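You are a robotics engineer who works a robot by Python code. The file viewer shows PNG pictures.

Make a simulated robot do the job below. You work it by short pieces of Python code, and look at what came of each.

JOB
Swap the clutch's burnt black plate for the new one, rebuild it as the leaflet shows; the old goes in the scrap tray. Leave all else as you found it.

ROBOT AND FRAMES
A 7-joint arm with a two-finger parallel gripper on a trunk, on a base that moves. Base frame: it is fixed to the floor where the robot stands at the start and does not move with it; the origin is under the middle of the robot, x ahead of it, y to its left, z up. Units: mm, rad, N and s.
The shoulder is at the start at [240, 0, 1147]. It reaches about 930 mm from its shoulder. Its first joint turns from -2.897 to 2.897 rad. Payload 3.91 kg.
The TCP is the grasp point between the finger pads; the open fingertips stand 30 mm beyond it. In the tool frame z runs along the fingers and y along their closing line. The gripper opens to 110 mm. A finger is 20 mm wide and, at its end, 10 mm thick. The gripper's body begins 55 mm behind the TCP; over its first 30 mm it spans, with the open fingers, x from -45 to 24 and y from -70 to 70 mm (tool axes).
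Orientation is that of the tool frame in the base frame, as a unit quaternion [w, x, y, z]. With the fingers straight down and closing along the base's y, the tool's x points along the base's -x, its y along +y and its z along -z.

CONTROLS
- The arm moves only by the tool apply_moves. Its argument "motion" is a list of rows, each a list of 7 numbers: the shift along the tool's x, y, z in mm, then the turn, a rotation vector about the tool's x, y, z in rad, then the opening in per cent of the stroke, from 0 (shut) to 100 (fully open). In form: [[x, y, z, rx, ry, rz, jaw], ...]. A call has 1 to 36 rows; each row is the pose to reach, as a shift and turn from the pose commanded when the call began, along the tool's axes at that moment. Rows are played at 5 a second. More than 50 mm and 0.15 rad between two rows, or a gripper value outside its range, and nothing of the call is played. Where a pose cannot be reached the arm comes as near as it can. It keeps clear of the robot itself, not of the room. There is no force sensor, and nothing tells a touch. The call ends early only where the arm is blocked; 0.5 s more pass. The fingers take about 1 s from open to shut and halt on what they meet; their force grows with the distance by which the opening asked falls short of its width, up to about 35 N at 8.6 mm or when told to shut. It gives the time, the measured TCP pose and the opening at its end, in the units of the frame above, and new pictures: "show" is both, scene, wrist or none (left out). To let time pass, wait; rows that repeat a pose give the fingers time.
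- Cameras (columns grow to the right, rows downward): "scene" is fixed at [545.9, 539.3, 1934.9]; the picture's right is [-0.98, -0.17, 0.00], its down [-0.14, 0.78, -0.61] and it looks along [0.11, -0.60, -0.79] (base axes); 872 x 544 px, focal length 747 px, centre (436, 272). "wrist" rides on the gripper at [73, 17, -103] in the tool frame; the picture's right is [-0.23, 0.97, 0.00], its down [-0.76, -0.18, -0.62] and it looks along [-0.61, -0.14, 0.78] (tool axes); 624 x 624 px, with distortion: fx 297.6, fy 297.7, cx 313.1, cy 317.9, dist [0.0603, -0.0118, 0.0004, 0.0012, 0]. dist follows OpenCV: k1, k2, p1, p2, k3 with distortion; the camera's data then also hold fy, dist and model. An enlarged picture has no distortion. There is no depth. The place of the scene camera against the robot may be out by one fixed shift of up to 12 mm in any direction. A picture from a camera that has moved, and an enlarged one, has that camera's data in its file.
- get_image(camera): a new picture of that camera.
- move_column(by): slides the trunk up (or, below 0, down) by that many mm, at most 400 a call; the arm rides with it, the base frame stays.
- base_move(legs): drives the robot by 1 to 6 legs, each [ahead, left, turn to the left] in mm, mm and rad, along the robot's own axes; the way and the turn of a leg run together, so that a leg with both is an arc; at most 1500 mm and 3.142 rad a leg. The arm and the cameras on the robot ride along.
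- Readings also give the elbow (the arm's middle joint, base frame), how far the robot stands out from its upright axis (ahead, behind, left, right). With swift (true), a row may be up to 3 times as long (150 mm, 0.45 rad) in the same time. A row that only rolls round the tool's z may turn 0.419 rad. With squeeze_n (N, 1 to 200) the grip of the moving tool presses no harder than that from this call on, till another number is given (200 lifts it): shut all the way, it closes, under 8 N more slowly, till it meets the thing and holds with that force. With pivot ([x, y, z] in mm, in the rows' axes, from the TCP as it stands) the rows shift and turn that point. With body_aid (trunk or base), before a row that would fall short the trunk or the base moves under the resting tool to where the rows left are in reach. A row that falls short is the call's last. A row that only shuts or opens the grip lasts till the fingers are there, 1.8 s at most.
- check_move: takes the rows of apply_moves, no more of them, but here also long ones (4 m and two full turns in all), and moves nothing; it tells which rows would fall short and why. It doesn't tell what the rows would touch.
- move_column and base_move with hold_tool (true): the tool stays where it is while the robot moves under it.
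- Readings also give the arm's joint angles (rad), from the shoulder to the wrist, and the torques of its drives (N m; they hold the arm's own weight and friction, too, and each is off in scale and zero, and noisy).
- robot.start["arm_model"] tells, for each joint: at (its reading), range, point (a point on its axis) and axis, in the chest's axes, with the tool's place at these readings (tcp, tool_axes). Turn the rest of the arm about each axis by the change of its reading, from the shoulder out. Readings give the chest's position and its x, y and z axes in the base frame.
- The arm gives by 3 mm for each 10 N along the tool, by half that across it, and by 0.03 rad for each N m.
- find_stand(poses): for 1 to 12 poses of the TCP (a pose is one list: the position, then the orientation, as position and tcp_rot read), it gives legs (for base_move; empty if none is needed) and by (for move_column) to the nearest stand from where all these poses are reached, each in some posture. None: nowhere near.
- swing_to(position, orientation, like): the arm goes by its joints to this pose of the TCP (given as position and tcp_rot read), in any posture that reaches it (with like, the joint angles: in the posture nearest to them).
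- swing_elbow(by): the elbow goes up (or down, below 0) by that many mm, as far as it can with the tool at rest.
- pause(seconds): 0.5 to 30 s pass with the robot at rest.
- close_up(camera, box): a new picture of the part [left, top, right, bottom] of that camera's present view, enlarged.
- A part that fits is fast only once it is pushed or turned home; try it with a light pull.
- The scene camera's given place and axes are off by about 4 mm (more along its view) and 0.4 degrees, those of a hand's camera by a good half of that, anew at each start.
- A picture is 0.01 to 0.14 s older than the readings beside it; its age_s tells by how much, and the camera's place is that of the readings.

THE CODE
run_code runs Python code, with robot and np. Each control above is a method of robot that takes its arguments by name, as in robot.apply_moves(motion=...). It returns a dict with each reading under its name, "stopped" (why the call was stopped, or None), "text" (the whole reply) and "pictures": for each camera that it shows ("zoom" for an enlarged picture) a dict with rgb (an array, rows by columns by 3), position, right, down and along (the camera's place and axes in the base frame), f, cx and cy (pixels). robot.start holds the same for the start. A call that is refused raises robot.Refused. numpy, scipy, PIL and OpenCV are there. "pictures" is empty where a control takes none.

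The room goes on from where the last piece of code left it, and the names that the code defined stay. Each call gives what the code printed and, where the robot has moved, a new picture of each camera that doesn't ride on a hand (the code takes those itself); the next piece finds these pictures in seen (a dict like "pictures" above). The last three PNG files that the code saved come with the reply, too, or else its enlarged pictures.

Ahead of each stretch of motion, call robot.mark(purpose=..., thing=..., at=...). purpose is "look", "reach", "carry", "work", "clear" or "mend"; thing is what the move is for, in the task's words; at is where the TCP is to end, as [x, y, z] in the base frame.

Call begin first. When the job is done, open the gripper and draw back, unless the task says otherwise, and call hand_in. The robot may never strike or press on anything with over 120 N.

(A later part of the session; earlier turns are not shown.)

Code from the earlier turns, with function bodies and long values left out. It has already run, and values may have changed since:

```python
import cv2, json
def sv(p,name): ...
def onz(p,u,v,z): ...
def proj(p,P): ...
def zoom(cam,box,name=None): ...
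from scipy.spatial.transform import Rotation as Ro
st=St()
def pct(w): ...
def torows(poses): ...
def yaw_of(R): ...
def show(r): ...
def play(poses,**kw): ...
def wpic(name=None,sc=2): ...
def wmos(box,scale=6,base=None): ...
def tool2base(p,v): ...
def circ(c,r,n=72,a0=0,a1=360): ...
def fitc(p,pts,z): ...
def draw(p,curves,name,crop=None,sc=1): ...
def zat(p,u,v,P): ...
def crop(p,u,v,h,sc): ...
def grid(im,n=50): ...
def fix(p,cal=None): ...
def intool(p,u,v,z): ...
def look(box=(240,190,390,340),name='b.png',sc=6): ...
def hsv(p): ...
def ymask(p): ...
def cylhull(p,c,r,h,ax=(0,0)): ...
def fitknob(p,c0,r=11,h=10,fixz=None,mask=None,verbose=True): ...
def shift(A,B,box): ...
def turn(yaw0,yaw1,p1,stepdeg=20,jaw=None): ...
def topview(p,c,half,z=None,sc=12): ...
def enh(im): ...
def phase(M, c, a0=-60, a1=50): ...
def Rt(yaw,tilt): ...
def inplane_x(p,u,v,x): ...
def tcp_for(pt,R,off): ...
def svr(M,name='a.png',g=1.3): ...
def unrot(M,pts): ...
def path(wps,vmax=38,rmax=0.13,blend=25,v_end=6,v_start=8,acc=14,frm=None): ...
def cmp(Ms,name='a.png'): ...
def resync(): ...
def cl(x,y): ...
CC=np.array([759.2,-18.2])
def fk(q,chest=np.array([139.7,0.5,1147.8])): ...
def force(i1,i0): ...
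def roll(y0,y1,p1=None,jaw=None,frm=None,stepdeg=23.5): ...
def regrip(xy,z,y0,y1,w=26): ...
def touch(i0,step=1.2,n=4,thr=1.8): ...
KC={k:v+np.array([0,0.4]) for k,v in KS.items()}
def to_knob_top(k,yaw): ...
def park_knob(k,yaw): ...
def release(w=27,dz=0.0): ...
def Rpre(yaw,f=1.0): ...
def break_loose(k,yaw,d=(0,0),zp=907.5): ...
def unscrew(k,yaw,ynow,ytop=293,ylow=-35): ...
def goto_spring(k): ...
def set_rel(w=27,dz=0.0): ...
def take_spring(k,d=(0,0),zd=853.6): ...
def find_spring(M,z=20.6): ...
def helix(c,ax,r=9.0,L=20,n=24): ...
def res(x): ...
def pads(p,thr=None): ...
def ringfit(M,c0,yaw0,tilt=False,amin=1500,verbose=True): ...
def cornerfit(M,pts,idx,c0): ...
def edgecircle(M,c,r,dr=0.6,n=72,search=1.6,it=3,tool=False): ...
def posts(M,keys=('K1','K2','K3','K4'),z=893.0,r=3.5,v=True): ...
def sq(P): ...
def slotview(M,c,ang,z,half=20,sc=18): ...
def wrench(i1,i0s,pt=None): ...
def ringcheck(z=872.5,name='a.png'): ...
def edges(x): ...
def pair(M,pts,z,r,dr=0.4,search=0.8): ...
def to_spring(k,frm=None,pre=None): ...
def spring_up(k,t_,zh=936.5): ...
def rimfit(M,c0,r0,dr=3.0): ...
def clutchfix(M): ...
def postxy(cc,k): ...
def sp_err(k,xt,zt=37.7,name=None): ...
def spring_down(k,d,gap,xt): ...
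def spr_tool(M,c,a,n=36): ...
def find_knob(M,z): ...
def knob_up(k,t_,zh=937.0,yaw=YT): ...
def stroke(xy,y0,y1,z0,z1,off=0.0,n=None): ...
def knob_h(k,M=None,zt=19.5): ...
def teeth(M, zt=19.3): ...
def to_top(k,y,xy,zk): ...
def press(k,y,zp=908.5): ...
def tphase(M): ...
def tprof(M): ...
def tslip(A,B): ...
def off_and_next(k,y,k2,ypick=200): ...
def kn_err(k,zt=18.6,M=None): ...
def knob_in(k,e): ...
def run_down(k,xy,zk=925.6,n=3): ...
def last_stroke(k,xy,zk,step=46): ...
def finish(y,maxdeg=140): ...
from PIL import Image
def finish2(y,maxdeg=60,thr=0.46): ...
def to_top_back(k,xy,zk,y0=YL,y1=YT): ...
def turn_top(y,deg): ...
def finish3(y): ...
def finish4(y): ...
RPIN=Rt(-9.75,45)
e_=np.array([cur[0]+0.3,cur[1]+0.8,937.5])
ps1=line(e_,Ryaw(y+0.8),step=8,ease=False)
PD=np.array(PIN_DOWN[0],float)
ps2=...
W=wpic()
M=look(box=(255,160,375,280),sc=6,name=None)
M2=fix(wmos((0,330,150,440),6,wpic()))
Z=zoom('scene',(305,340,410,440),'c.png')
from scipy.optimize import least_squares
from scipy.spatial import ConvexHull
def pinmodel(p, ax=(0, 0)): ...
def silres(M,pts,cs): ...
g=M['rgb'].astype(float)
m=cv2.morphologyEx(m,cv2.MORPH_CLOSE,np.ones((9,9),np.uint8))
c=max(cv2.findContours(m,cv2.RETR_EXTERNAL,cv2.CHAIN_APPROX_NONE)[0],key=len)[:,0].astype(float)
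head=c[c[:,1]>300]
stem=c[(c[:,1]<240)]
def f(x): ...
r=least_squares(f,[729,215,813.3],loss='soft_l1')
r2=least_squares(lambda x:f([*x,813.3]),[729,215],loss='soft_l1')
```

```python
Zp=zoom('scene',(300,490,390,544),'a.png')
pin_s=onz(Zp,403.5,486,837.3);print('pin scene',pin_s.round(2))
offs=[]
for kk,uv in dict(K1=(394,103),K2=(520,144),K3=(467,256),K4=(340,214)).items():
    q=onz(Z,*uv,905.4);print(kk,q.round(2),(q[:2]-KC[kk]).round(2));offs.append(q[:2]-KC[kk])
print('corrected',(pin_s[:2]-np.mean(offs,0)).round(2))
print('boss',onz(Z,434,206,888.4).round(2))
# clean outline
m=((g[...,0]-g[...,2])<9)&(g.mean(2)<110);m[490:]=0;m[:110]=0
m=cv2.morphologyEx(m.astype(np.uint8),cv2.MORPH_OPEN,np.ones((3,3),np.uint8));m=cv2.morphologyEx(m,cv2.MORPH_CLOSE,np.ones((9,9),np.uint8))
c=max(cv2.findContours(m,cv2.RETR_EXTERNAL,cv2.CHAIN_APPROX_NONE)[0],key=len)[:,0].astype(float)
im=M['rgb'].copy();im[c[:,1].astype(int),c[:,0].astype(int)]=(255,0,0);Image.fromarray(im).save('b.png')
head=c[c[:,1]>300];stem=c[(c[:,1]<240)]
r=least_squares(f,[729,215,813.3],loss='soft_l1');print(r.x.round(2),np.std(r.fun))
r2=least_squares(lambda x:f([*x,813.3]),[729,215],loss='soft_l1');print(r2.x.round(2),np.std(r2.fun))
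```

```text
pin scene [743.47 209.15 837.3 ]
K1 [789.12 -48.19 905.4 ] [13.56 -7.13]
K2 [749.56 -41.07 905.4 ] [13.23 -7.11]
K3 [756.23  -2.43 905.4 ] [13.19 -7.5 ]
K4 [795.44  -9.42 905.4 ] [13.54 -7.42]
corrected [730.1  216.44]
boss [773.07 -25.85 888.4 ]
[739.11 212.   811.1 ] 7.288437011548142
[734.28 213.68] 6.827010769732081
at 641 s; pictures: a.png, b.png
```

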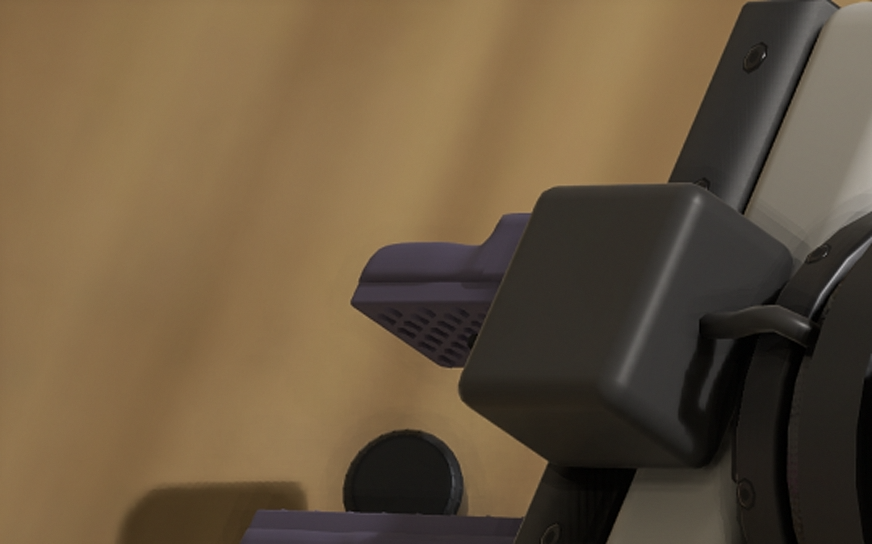

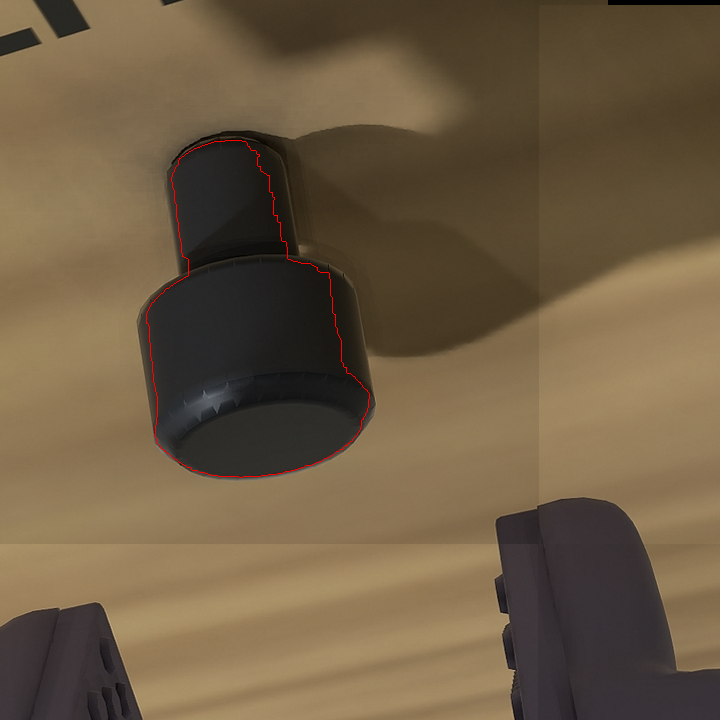

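```python
head=np.array([(138,320),(146,385),(154,440),(358,298),(367,352),(375,400),(240,479),(300,470),(270,255),(200,269)],float)
stem=np.array([(167,180),(176,255),(287,165),(297,245),(230,137)],float)
def f(x):
    cs=pinmodel(x);return np.r_[silres(M,head,cs[3:]),silres(M,stem,cs[:3])]
r=least_squares(f,[729,215,813.3]);print(r.x.round(2),r.fun.round(1))
for c_,uv in (([10,-15.3,30],(450,367)),([-10,-15.3,30],(352,302))):
    P=tool2base(M,c_);q=onz(Zp,*uv,P[2]);print(P.round(2),(q-P).round(2))
```

```text
[733.39 214.19 814.01] [ 0.6  1.7  2.4  1.1  0.7  0.4 -2.8 -3.2 -4.2 -4.9 -0.2  0.6  3.  -1.1
  3.5]
[728.09 200.36 848.93] [10.83 -6.14  0.  ]
[741.99 197.91 863.1 ] [11.18 -6.08  0.  ]
at 641 s; pictures: none, as the robot has not moved
```

```python
PG=tcp_for([732.5,214.4,831.0],RPIN,[10,0,30]);print(PG)
robot.mark(purpose='reach',thing='black centre pin of the clutch',at=[*map(float,PG)])
play([(np.array([PG[0],PG[1],870.]),RPIN,pct(28)),(np.array([PG[0],PG[1],863.]),RPIN,pct(26)),(PG,RPIN,pct(25))])
M=look(box=(255,190,375,310),sc=6,name='a.png');print('corner',tool2base(M,[10,0,30]).round(2))
Zp=zoom('scene',(300,490,390,544),'b.png')
```

```text
[718.56213255 216.79496365 859.28427125]
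t 642.3 pos [719.  217.1 858.7] err [ 0.44  0.31 -0.58] yaw -10.22 rerr [-0.13 -0.19 -0.47] w 25.4 stop None
   q [-1.613, 1.578, 1.953, 2.044, 2.175, 0.501, 2.557] tq [0.57, 12.28, -9.1, 1.34, 0.25, -0.73, 0.0]
cam-tcp [719.62 216.46 860.54] err [ 1.06 -0.33  1.26] rerr [-0.19 -0.24 -0.26]
corner [733.66 213.91 832.33]
at 642 s; pictures: scene, a.png, b.png
```

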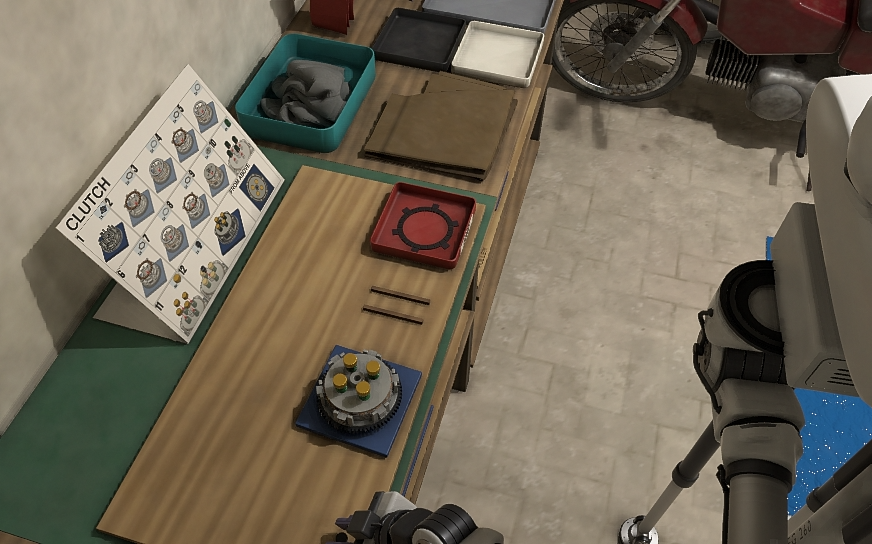

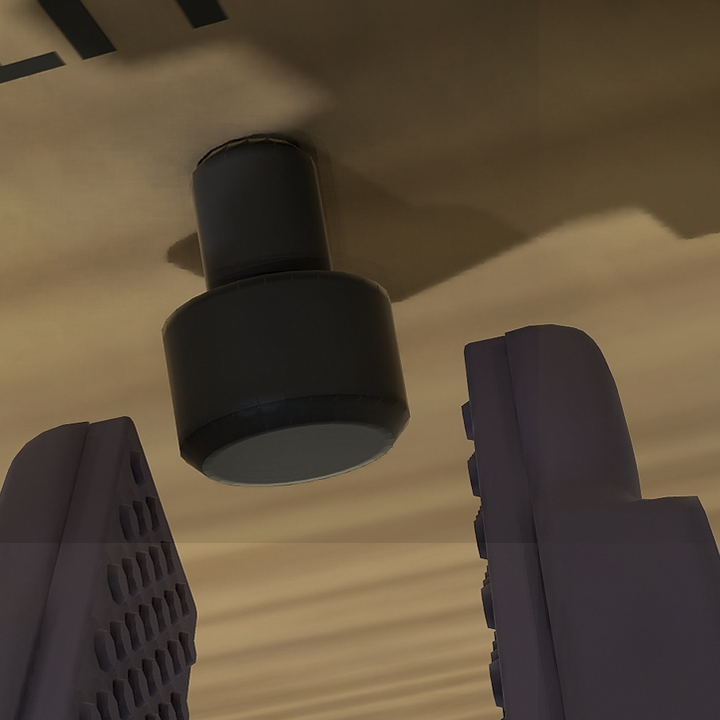

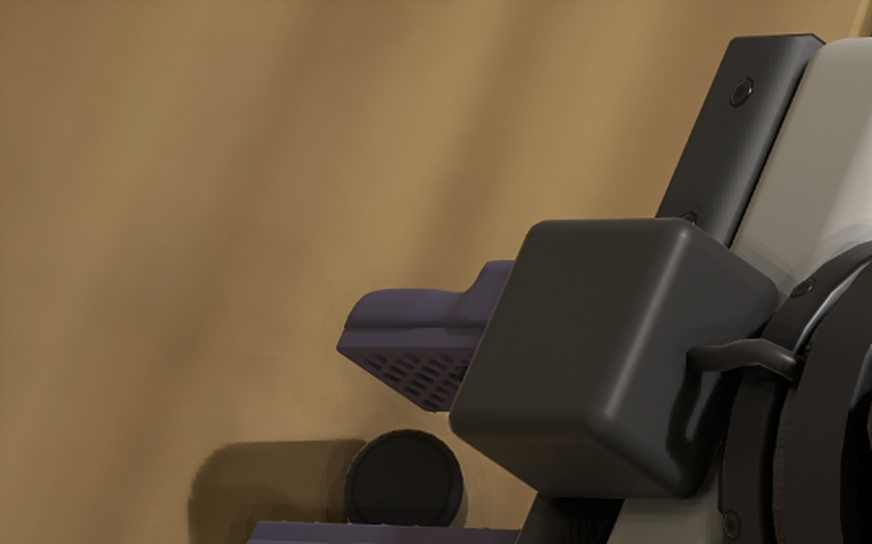

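```python
offs=[]
for c_,uv in (([10,-12.7,30],(433,412)),([-10,-12.7,30],(336,348))):
    P=tool2base(M,c_);q=onz(Zp,*uv,P[2]);print(P.round(2),(q-P).round(2));offs.append(q-P)
cm=tool2base(M,[10,0,30])
pin=onz(Zp,403.5,486,cm[2]+6)-np.mean(offs,0);print('pin-corner (scene)',(pin-cm).round(2))
head=np.array([(163,335),(170,390),(179,445),(391,305),(401,355),(410,410),(290,485),(340,476),(300,272),(230,284)],float)
stem=np.array([(193,185),(203,270),(317,165),(329,255),(255,139)],float)
def pinmodel(p,ax=(0,0)):
    Rr=Ro.from_rotvec([ax[0],ax[1],0]).as_matrix()
    prof=[(4.2,0),(5,0.9),(5,12),(8.3,12.1),(9,12.9),(9,22.3),(7.4,24)]
    return [np.array(p)+circ([0,0,z],r,48)@Rr.T for r,z in prof]
r=least_squares(f,[729,215,813.3]);print(r.x.round(2),r.fun.round(1),'top - corner',(r.x+[0,0,24]-cm).round(2))
draw(M,pinmodel(r.x)+[np.array([tool2base(M,[10,yy,30]) for yy in np.linspace(-12.7,12.7,30)])],'a.png')
```

```text
[731.46 201.4  832.36] [11.27 -5.34  0.  ]
[745.32 198.99 846.57] [11.65 -5.33 -0.  ]
pin-corner (scene) [-1.83  0.88  6.  ]
[731.98 213.92 815.25] [ 0.2  1.1  0.6 -0.3  1.1  0.6 -2.3 -1.2 -3.6 -2.8 -1.9  1.2  1.5 -1.8
  3.4] top - corner [-1.69  0.01  6.92]
at 642 s; pictures: a.png
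```

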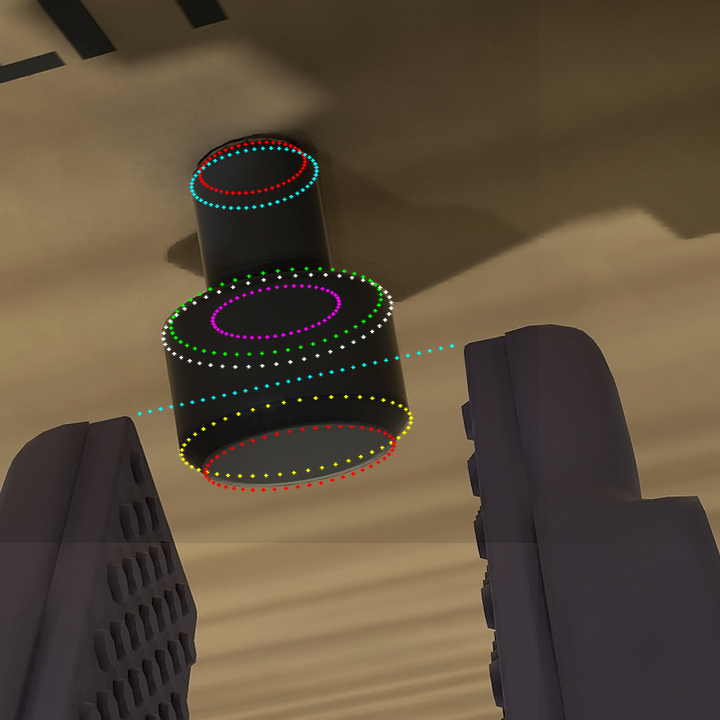

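```python
p=st.p+[-1.9,0.5,0]
r=play([(p,RPIN,st.jaw),(p,RPIN,0)],squeeze_n=30)
M=look(box=(255,190,375,310),sc=6,name='a.png')
assert 15<r['gripper_width']<19.5
```

```text
t 643.3 pos [716.6 217.7 859.9] err [-0.06  0.41  0.62] yaw -10.22 rerr [-0.13 -0.19 -0.47] w 16.4 stop None
   q [-1.618, 1.58, 1.955, 2.049, 2.175, 0.499, 2.559] tq [0.47, 12.18, -9.18, 1.02, 0.25, -0.65, -0.05]
cam-tcp [717.37 216.26 859.25] err [ 0.71 -1.03 -0.03] rerr [-0.07 -0.14 -0.29]
at 643 s; pictures: scene, a.png
```

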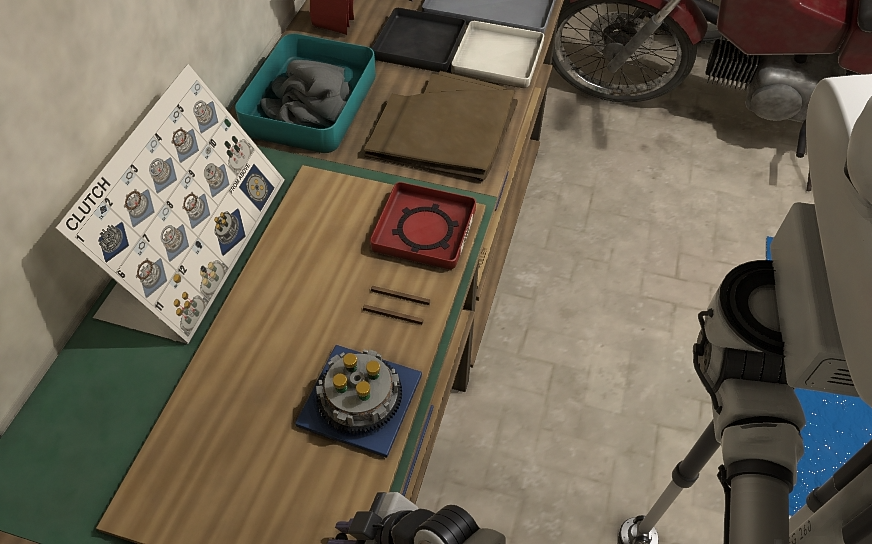

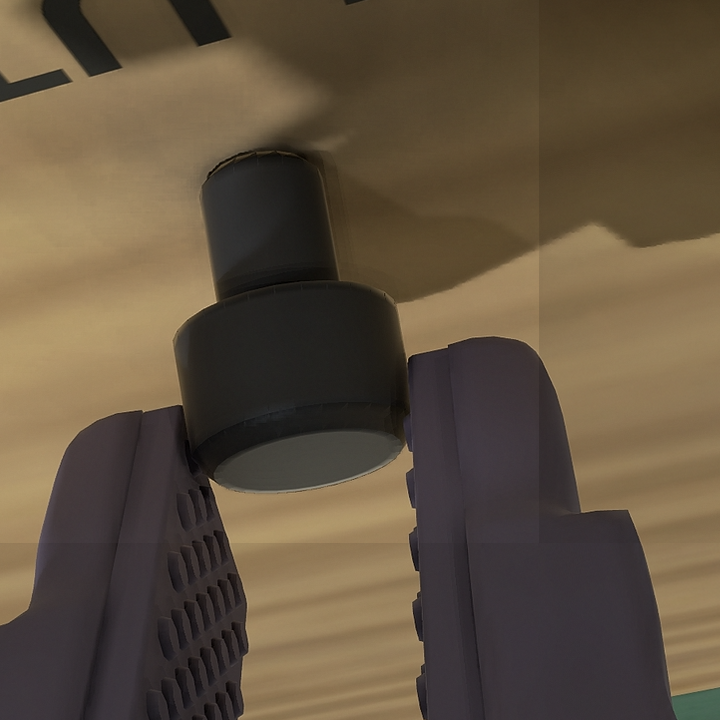

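```python
head=np.array([(173,343),(180,395),(400,315),(408,352),(300,491),(350,481),(310,282),(240,294)],float)
stem=np.array([(201,197),(213,283),(326,175),(338,265),(264,152)],float)
r=least_squares(f,[729,215,813.3]);cm=tool2base(M,[10,0,30]);print(r.x.round(2),r.fun.round(1),'bottom - corner',(r.x-cm).round(2))
M_grip=M
pb=M['R'].T@(r.x-M['tcp']);print('pin bottom in tool',pb.round(2))
T1=tcp_for([CC[0],CC[1],894.0],RPIN,pb);print(T1)
robot.mark(purpose='carry',thing='black centre pin of the clutch',at=[float(T1[0]),float(T1[1]),924.0])
p=st.p.copy()
ps=[(p+[0,0,5],RPIN,0)]
ps+=path([([p[0],p[1]-4,915],),([p[0]+14,p[1]-110,975],),([T1[0],T1[1],978],),(T1,)],frm=ps[-1],vmax=40,blend=24,acc=11,v_start=9,v_end=4)
for a in ps: print((a[0]+RPIN@pb).round(1))
print(robot.check_move(motion=torows(ps))['text'][:200])
```

```text
[731.58 213.79 814.06] [ 1.   1.2  0.7  2.3 -2.7 -2.3 -3.9 -3.   0.1  1.8  2.4 -1.3  1.8] bottom - corner [  0.22   0.03 -16.94]
pin bottom in tool [21.86  0.08 42.1 ]
[745.08405502 -15.85409162 939.22538067]
[730.8 214.9 819.1]
[730.8 213.9 833. ]
[730.9 210.9 857.1]
[733.7 188.8 882.3]
[738.1 155.2 901.3]
[742.6 121.5 920.3]
[747.2  84.5 930.2]
[751.7  45.9 931.2]
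[756.1   8.  932.1]
[759.1 -17.3 922.5]
[759.2 -18.2 903.1]
[759.2 -18.2 894. ]
every row is in reach
at 643 s; pictures: scene
```

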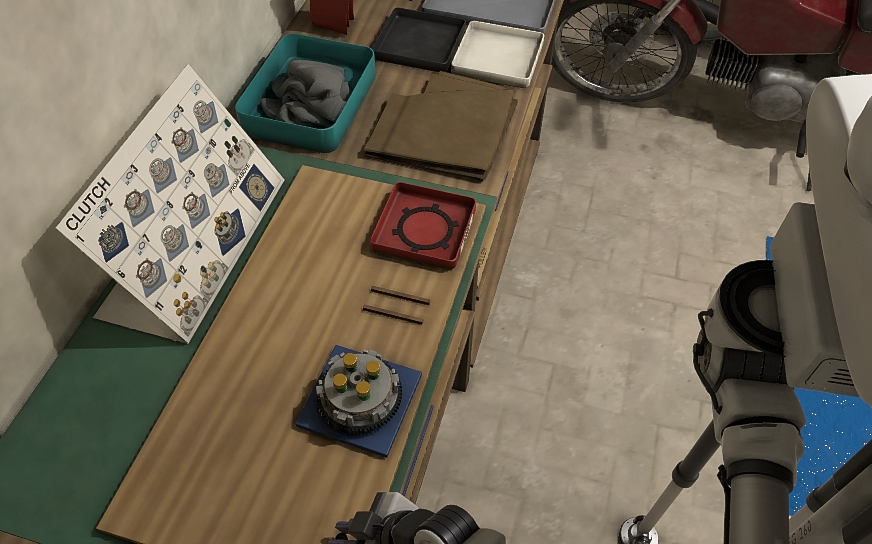

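```python
T1=tcp_for([CC[0],CC[1],894.5],RPIN,pb)
ps=[(p+[0,0,5],RPIN,0)]
ps+=path([([p[0],p[1]-4,915],),([p[0]+14,p[1]-110,973],),([T1[0],T1[1],976],),(T1,)],frm=ps[-1],vmax=36,blend=20,acc=7,v_start=9,v_end=3)
play(ps)
M=look(box=(225,150,405,310),sc=6,name='a.png')
Z=zoom('scene',(320,355,400,405),'b.png')
```

```text
t 646.6 pos [742.5 -15.8 939. ] err [-2.58  0.05 -0.73] yaw -10.22 rerr [-0.13 -0.19 -0.47] w 16.4 stop None
   q [-1.155, 1.595, 1.747, 2.279, 2.405, 1.035, 1.925] tq [0.86, 11.5, -9.14, 0.39, 0.63, -0.25, 0.01]
cam-tcp [744.01 -16.82 940.25] err [-1.08 -0.97  0.52] rerr [-0.06 -0.14 -0.23]
at 647 s; pictures: scene, a.png, b.png
```

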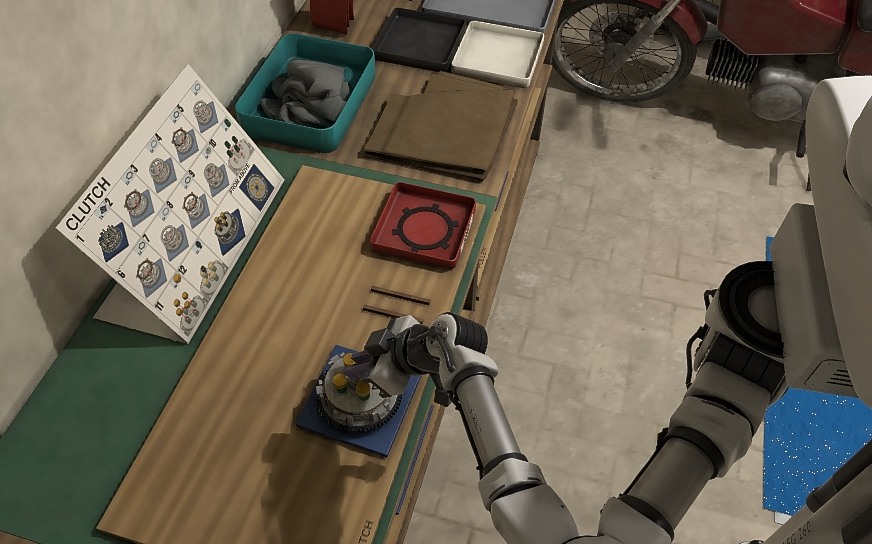

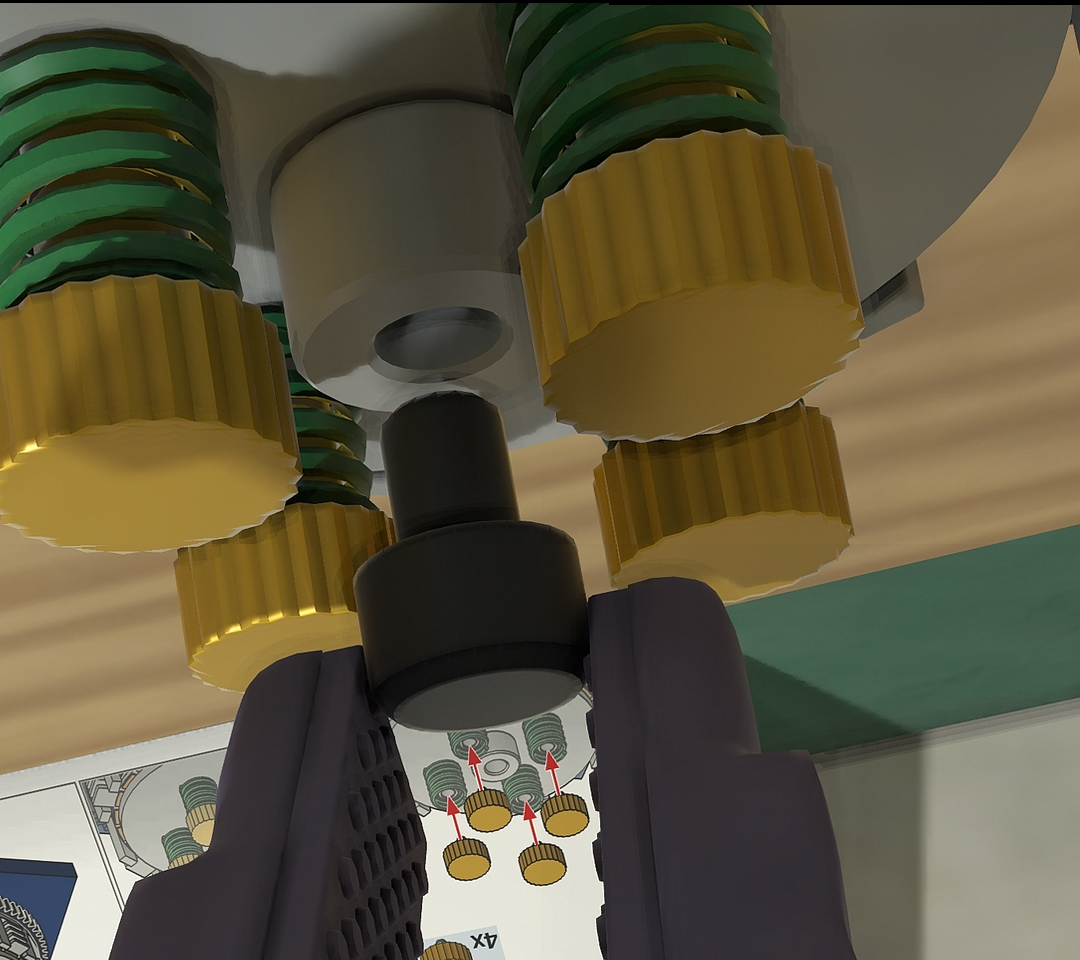

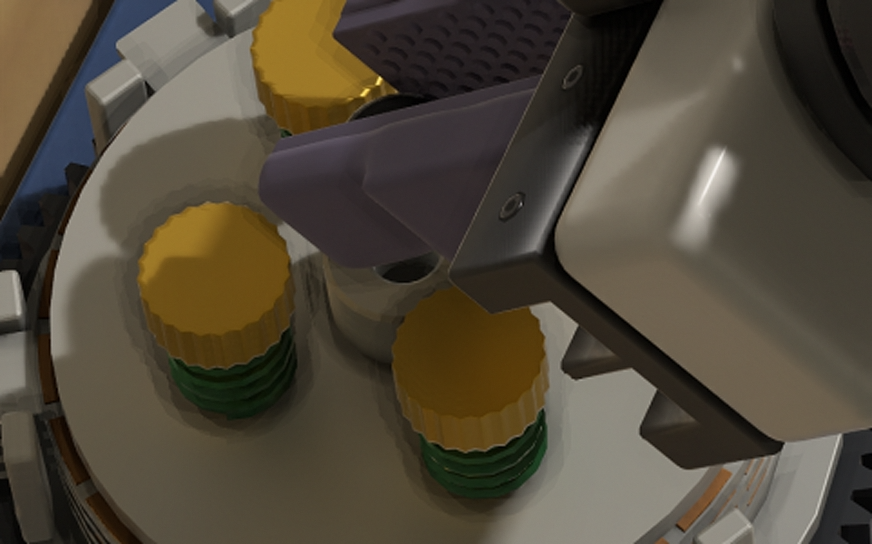

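```python
def cyl(c,r,z0,z1): return [circ([c[0],c[1],z0],r,72),circ([c[0],c[1],z1],r,72)]
for kk in KC: print(kk,proj(M,np.array([*KC[kk],905.4]))[0].round())
pts={'K3':[(862,320),(835,180),(520,250),(541,380),(670,441),(715,130)],
     'K2':[(302,478),(275,325),(130,553),(135,276)],
     'K1':[(175,565),(190,665),(315,503)],
     'K4':[(853,530),(832,420),(595,485)]}
def fc(x):
    out=[]
    for kk,P in pts.items():
        c=KC[kk]-CC+x[:2]
        out.append(silres(M,np.array(P,float),cyl(c,x[3],x[2]-10,x[2]-0.3)))
    return np.concatenate(out)
r=least_squares(fc,[*CC,905.4,11.0]);print(r.x.round(2),r.fun.round(1))
r3=least_squares(lambda x:fc([*x,11.0]),[*CC,905.4]);print(r3.x.round(2),r3.fun.round(1))
print('pin bottom',tool2base(M,pb).round(2))
x=r.x
draw(M,[circ([x[0],x[1],x[2]-17],6.0),circ([x[0],x[1],x[2]-17.8],5.2),circ([x[0],x[1],x[2]-17.8],12)]+[circ([*(KC[kk]-CC+x[:2]),x[2]],x[3]) for kk in KC]+pinmodel(tool2base(M,pb))[:2],'a.png')
```

```text
K3 [713. 372.]
K2 [157. 502.]
K1 [313. 664.]
K4 [737. 570.]
[759.66 -18.78 904.55  10.89] [-2.2 -1.8  0.9  1.2  5.8 -1.5 -2.  -0.7 -0.5  3.3 -0.7 -1.2  2.2  2.2
  3.9 -3.3]
[760.01 -18.88 904.39] [-2.7 -2.2 -0.6 -0.6  5.  -1.3 -4.1 -2.3 -1.   3.2 -1.1 -1.6  1.7  1.7
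  3.4 -4.6]
pin bottom [758.22 -19.27 895.06]
at 647 s; pictures: a.png
```

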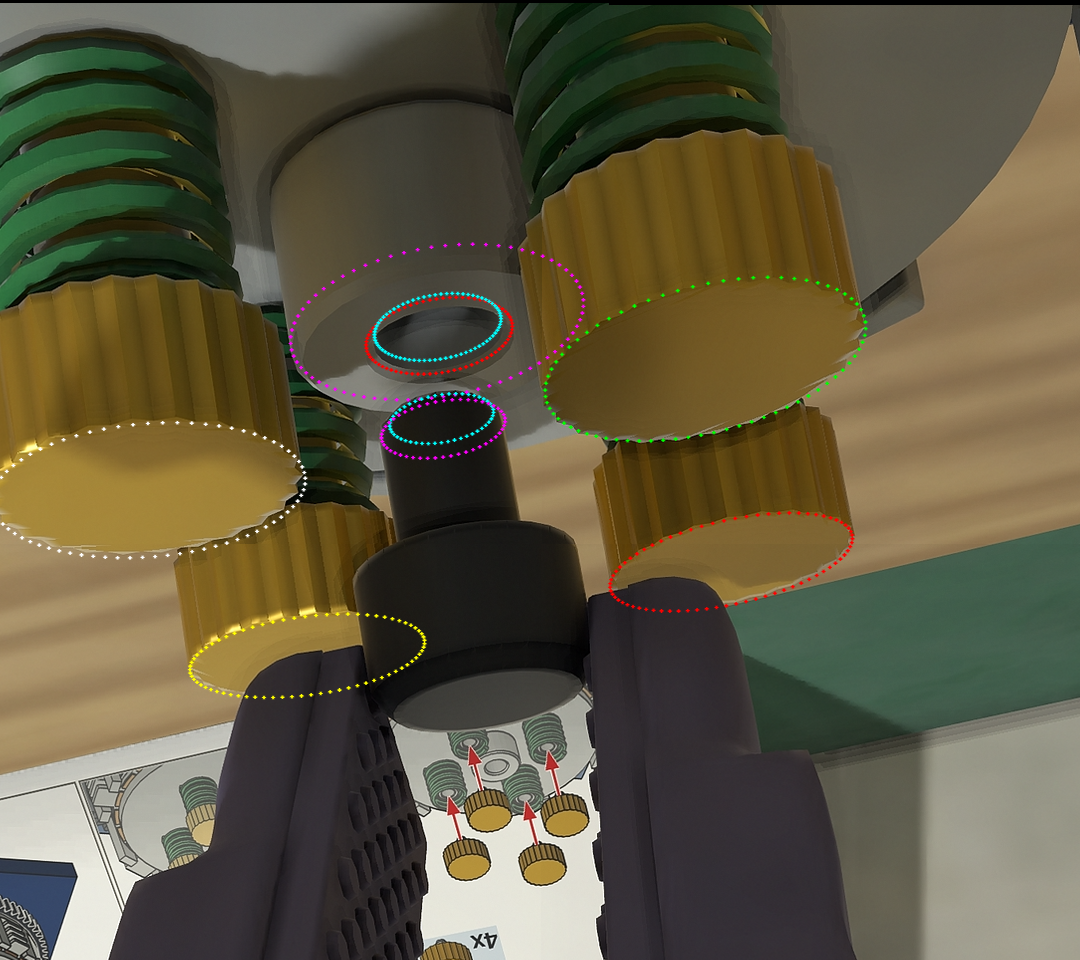

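```python
Z=zoom('scene',(335,360,375,385))
Z0=zoom('scene',(320,355,400,405))
o=np.mean([onz(Z0,214.5,268,905.4)[:2]-KC['K4'],onz(Z0,468.5,352,905.4)[:2]-KC['K3']],0);print(o,onz(Z0,214.5,268,905.4)[:2]-KC['K4'])
d=tool2base(M,pb)-[x[0],x[1],x[2]];print(d)
pp=np.array([CC[0]+o[0],CC[1]+o[1],905.4])+d
draw(Z0,[circ([*(KC[kk]+o),905.4],10.9) for kk in ('K3','K4')]+pinmodel(pp)[5:]+[circ([*(CC+o),888.6],5.2)],'a.png',crop=(120,40,570,430),sc=2)
```

```text
[13.57616433 -6.89243594] [13.74678023 -6.84851439]
[-1.43645738 -0.48707321 -9.48549926]
at 647 s; pictures: a.png
```

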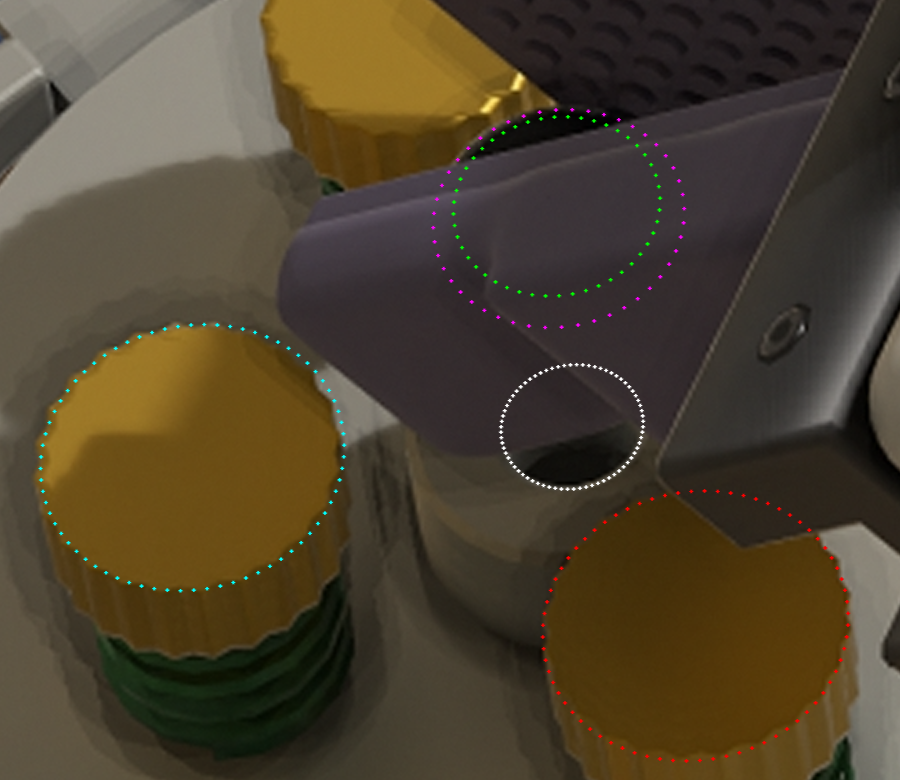

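```python
T2=st.p+[1.2,0.45,-4.3]
play([(st.p+[1.2,0.45,-2.0],RPIN,0),(T2,RPIN,0)])
M1=M
M=look(box=(225,150,405,310),sc=6,name=None)
def trackclutch(Ma,xa,Mb):
    # shift of the clutch from optical flow on its knobs and boss
    ga=cv2.cvtColor(Ma['rgb'],cv2.COLOR_RGB2GRAY);gb=cv2.cvtColor(Mb['rgb'],cv2.COLOR_RGB2GRAY)
    return ga,gb
sv(M,'a.png')
print('pin bottom',tool2base(M,pb).round(2))
```

```text
t 647.3 pos [745.5 -16.6 934.6] err [-0.78 -1.2  -0.83] yaw -10.08 rerr [-0.06 -0.09 -0.33] w 16.4 stop None
   q [-1.152, 1.588, 1.758, 2.272, 2.417, 1.031, 1.925] tq [0.19, 10.95, -8.85, 1.04, 0.73, -0.24, -0.07]
cam-tcp [745.48 -16.56 934.26] err [-0.8  -1.16 -1.17] rerr [-0.07 -0.19 -0.3 ]
pin bottom [759.73 -19.04 889.08]
at 647 s; pictures: scene, a.png
```

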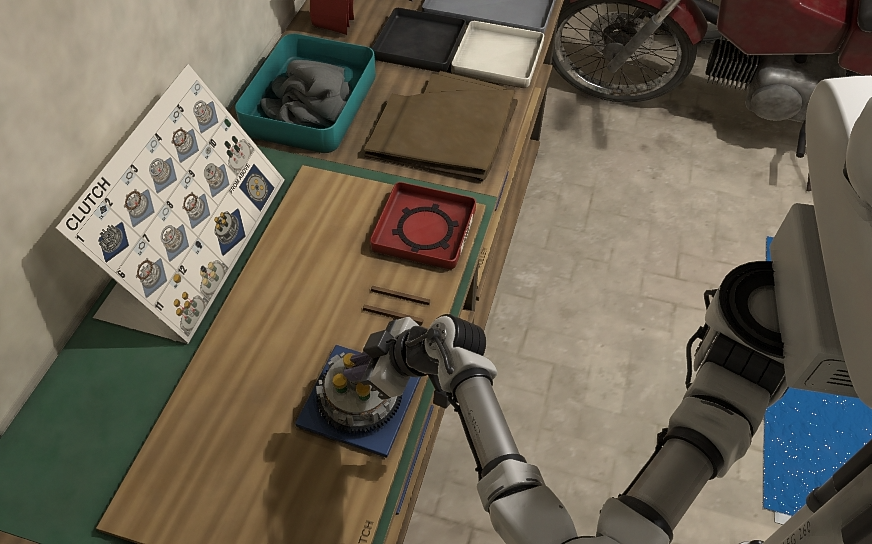

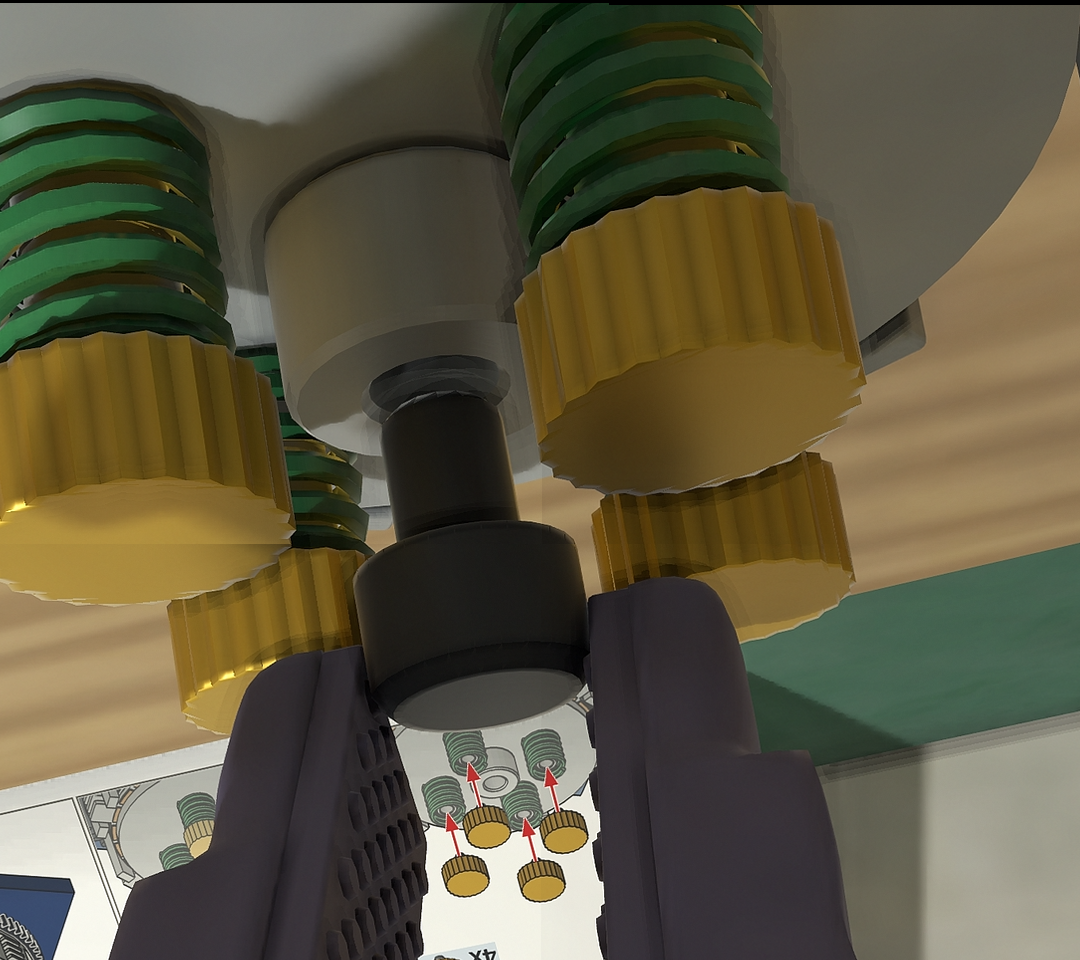

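```python
pts={'K3':[(864,377),(833,222),(516,306),(538,440),(670,493),(715,187)],
     'K2':[(295,530),(269,382),(125,605),(125,332)],
     'K1':[(168,608),(184,708),(312,548)],
     'K4':[(855,578),(832,467),(592,518)]}
r=least_squares(lambda x:fc([*x,10.89]),[*CC,905.4]);print(r.x.round(2),r.fun.round(1));x=r.x
d=tool2base(M,pb)-x;print('pin - hole',d.round(2)+[0,0,16.3])
draw(M,[circ([x[0],x[1],x[2]-16.3],6.0),circ([x[0],x[1],x[2]-17.1],5.2)]+pinmodel(tool2base(M,pb))[:2]+[circ([*tool2base(M,pb)[:2],x[2]-16.3],5.0)],'a.png',crop=(300,280,620,600),sc=3)
Z0=zoom('scene',(320,355,400,405))
pp=np.array([CC[0]+o[0],CC[1]+o[1],905.4])+d
draw(Z0,[circ([*(KC[kk]+o),905.4],10.9) for kk in ('K3','K4')]+pinmodel(pp)[5:]+[circ([*(CC+o),888.6],5.2)],'b.png',crop=(120,40,570,430),sc=2)
```

```text
[759.45 -19.01 903.15] [-1.9 -0.5  0.5  1.   5.1 -1.4 -1.7 -1.1 -1.1  4.3 -0.5 -2.2  2.1  2.3
  1.1 -2.1]
pin - hole [ 0.28 -0.03  2.23]
at 647 s; pictures: a.png, b.png
```

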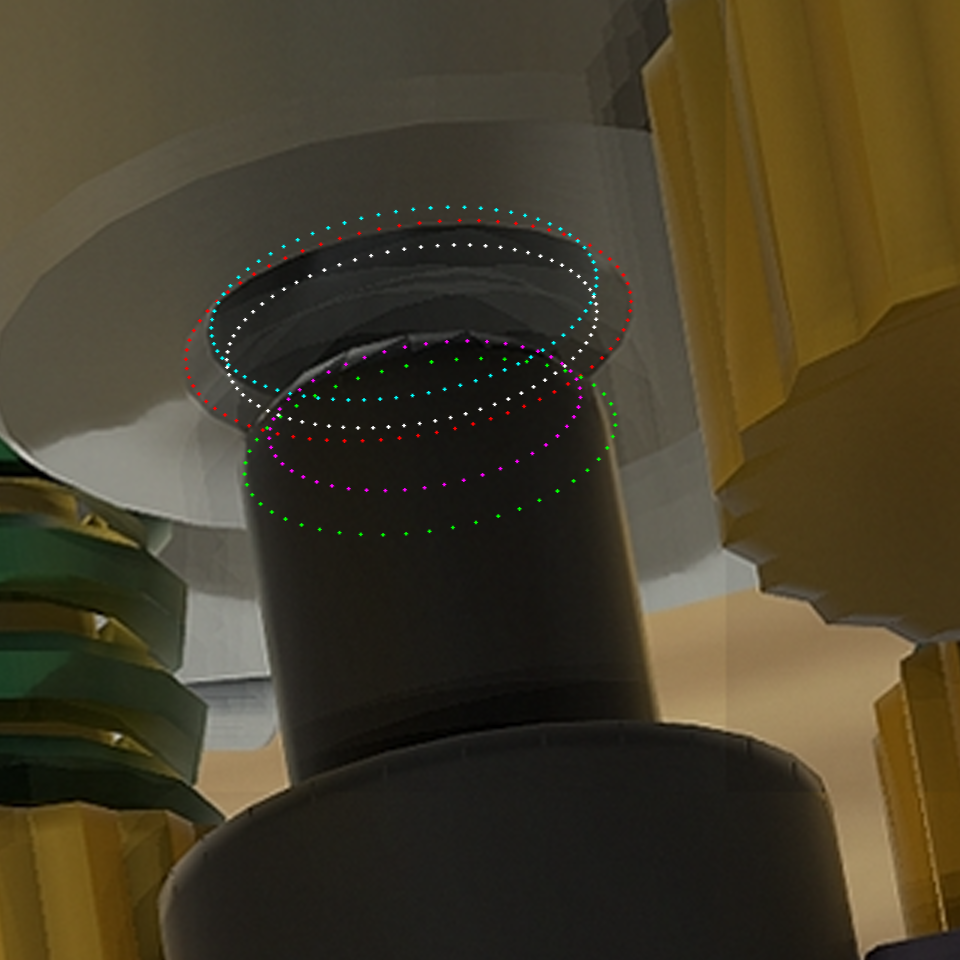

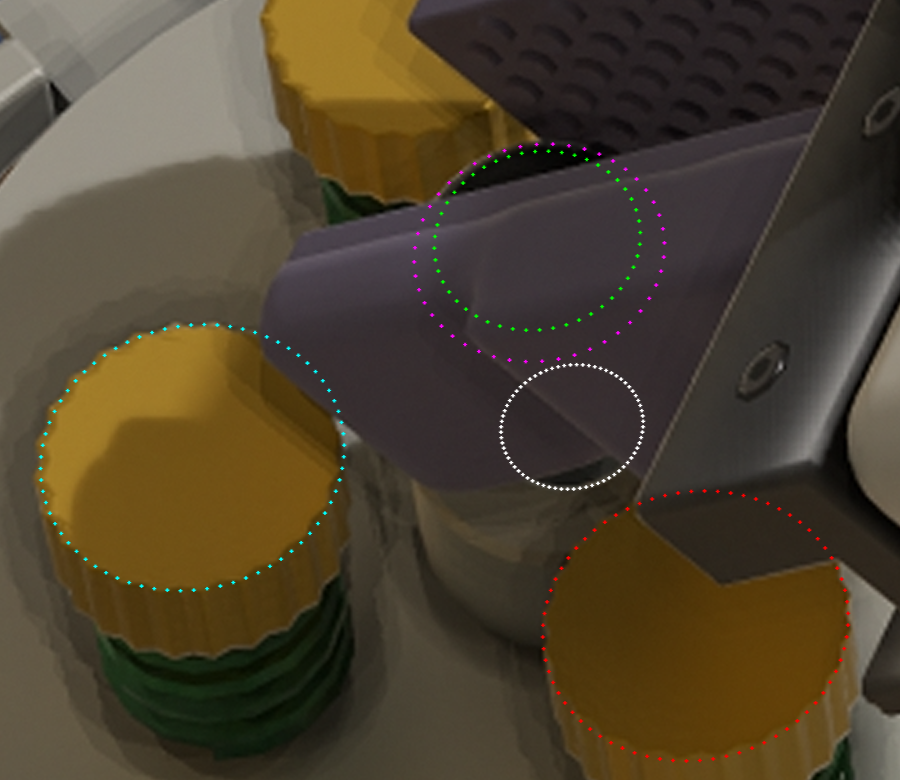

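```python
i0=len(st.log)-1;p=st.p.copy()
play([(p+[-0.1,0,-dz],RPIN,0) for dz in (2,4,6)])
F=force(-1,i0)[0];print(F)
if abs(F[2])<5:
    play([(p+[-0.1,0,-dz],RPIN,0) for dz in (8,10,11.8)])
    print(force(-1,i0))
M=look(box=(225,150,405,310),sc=6,name='a.png')
Z0=zoom('scene',(320,355,400,405),'b.png')
```

```text
t 648.2 pos [746.  -16.2 929.2] err [-0.18 -0.8  -0.23] yaw -10.04 rerr [ 0.05 -0.1  -0.29] w 16.4 stop None
   q [-1.152, 1.578, 1.77, 2.269, 2.435, 1.028, 1.922] tq [0.74, 11.03, -9.02, 0.7, 0.78, -0.35, -0.05]
[ 1.3 -0.6 -0.6]
t 649.1 pos [745.2 -16.5 924.1] err [-0.98 -1.1   0.47] yaw -10.00 rerr [ 0.14 -0.26 -0.25] w 16.4 stop None
   q [-1.15, 1.571, 1.782, 2.267, 2.452, 1.026, 1.918] tq [0.22, 10.28, -7.73, 1.03, 0.51, -0.17, -0.09]
(array([ 0.4, -0.2, -2.3]), array([-0.09, -0.21,  0.12,  0.1 ,  0.04,  0.  , -0.02]))
cam-tcp [745.1  -15.48 924.44] err [-1.08 -0.07  0.81] rerr [-0.04 -0.38 -0.22]
at 649 s; pictures: scene, a.png, b.png
```

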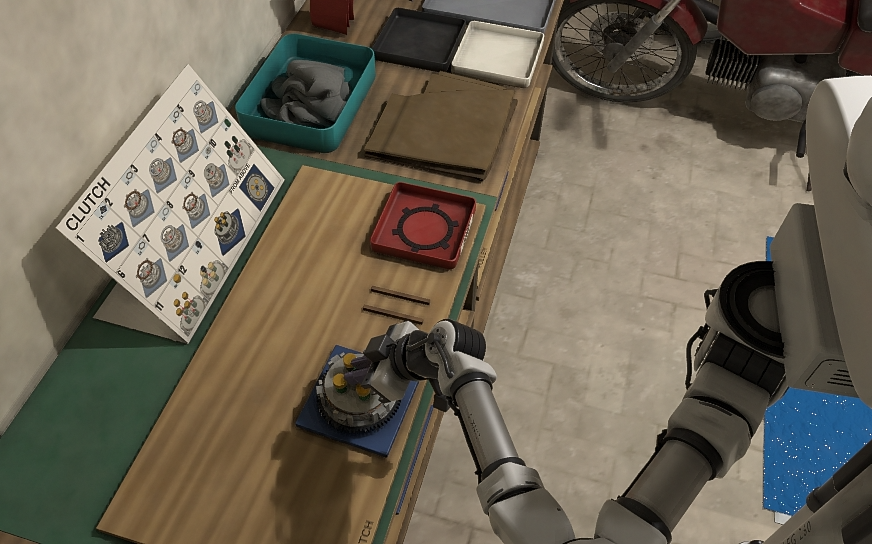

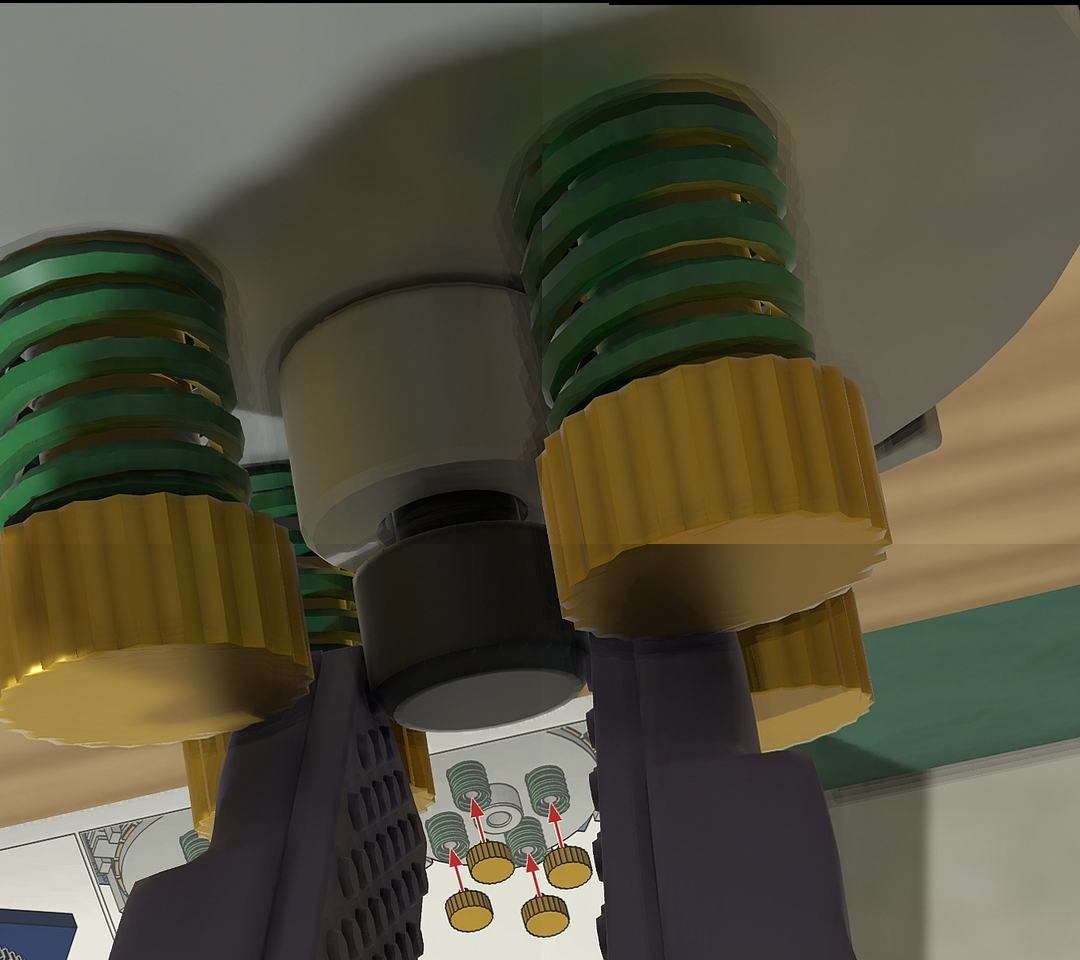

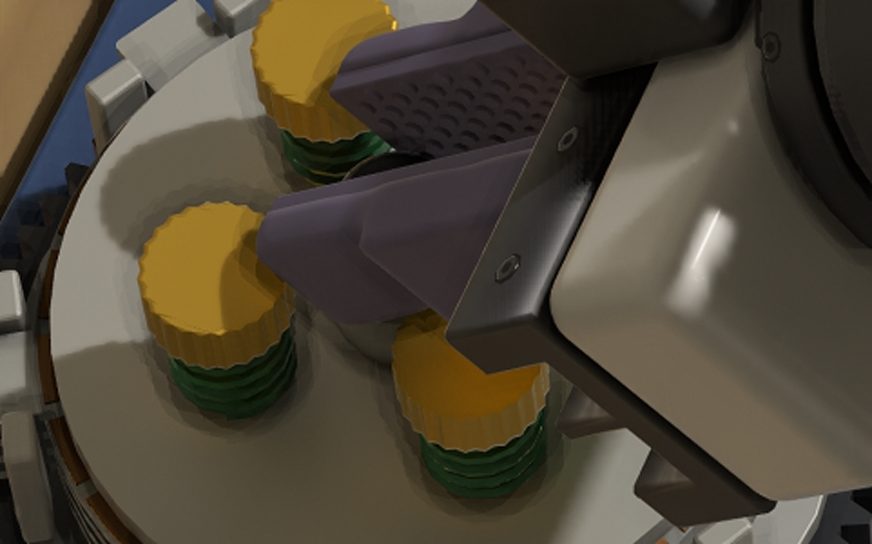

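```python
robot.mark(purpose='clear',thing='black centre pin of the clutch',at=[float(st.p[0]),float(st.p[1]),float(st.p[2]+12)])
p=st.p.copy()
play([(p+[0,0,1.0],RPIN,pct(23)),(p+[0,0,5],RPIN,pct(23)),(p+[0,0,12],RPIN,pct(23))],squeeze_n=200)
M=look(box=(225,150,405,310),sc=6,name='a.png')
Z0=zoom('scene',(320,355,400,405),'b.png')
```

```text
t 650.5 pos [744.2 -16.2 935.9] err [-1.98 -0.8   0.27] yaw -10.03 rerr [ 0.07  0.15 -0.28] w 22.8 stop None
   q [-1.15, 1.593, 1.758, 2.269, 2.407, 1.028, 1.925] tq [0.78, 11.54, -8.99, 0.98, 0.61, -0.22, 0.0]
cam-tcp [746.65 -14.95 935.93] err [0.47 0.46 0.3 ] rerr [-0.03  0.24 -0.25]
at 651 s; pictures: scene, a.png, b.png
```

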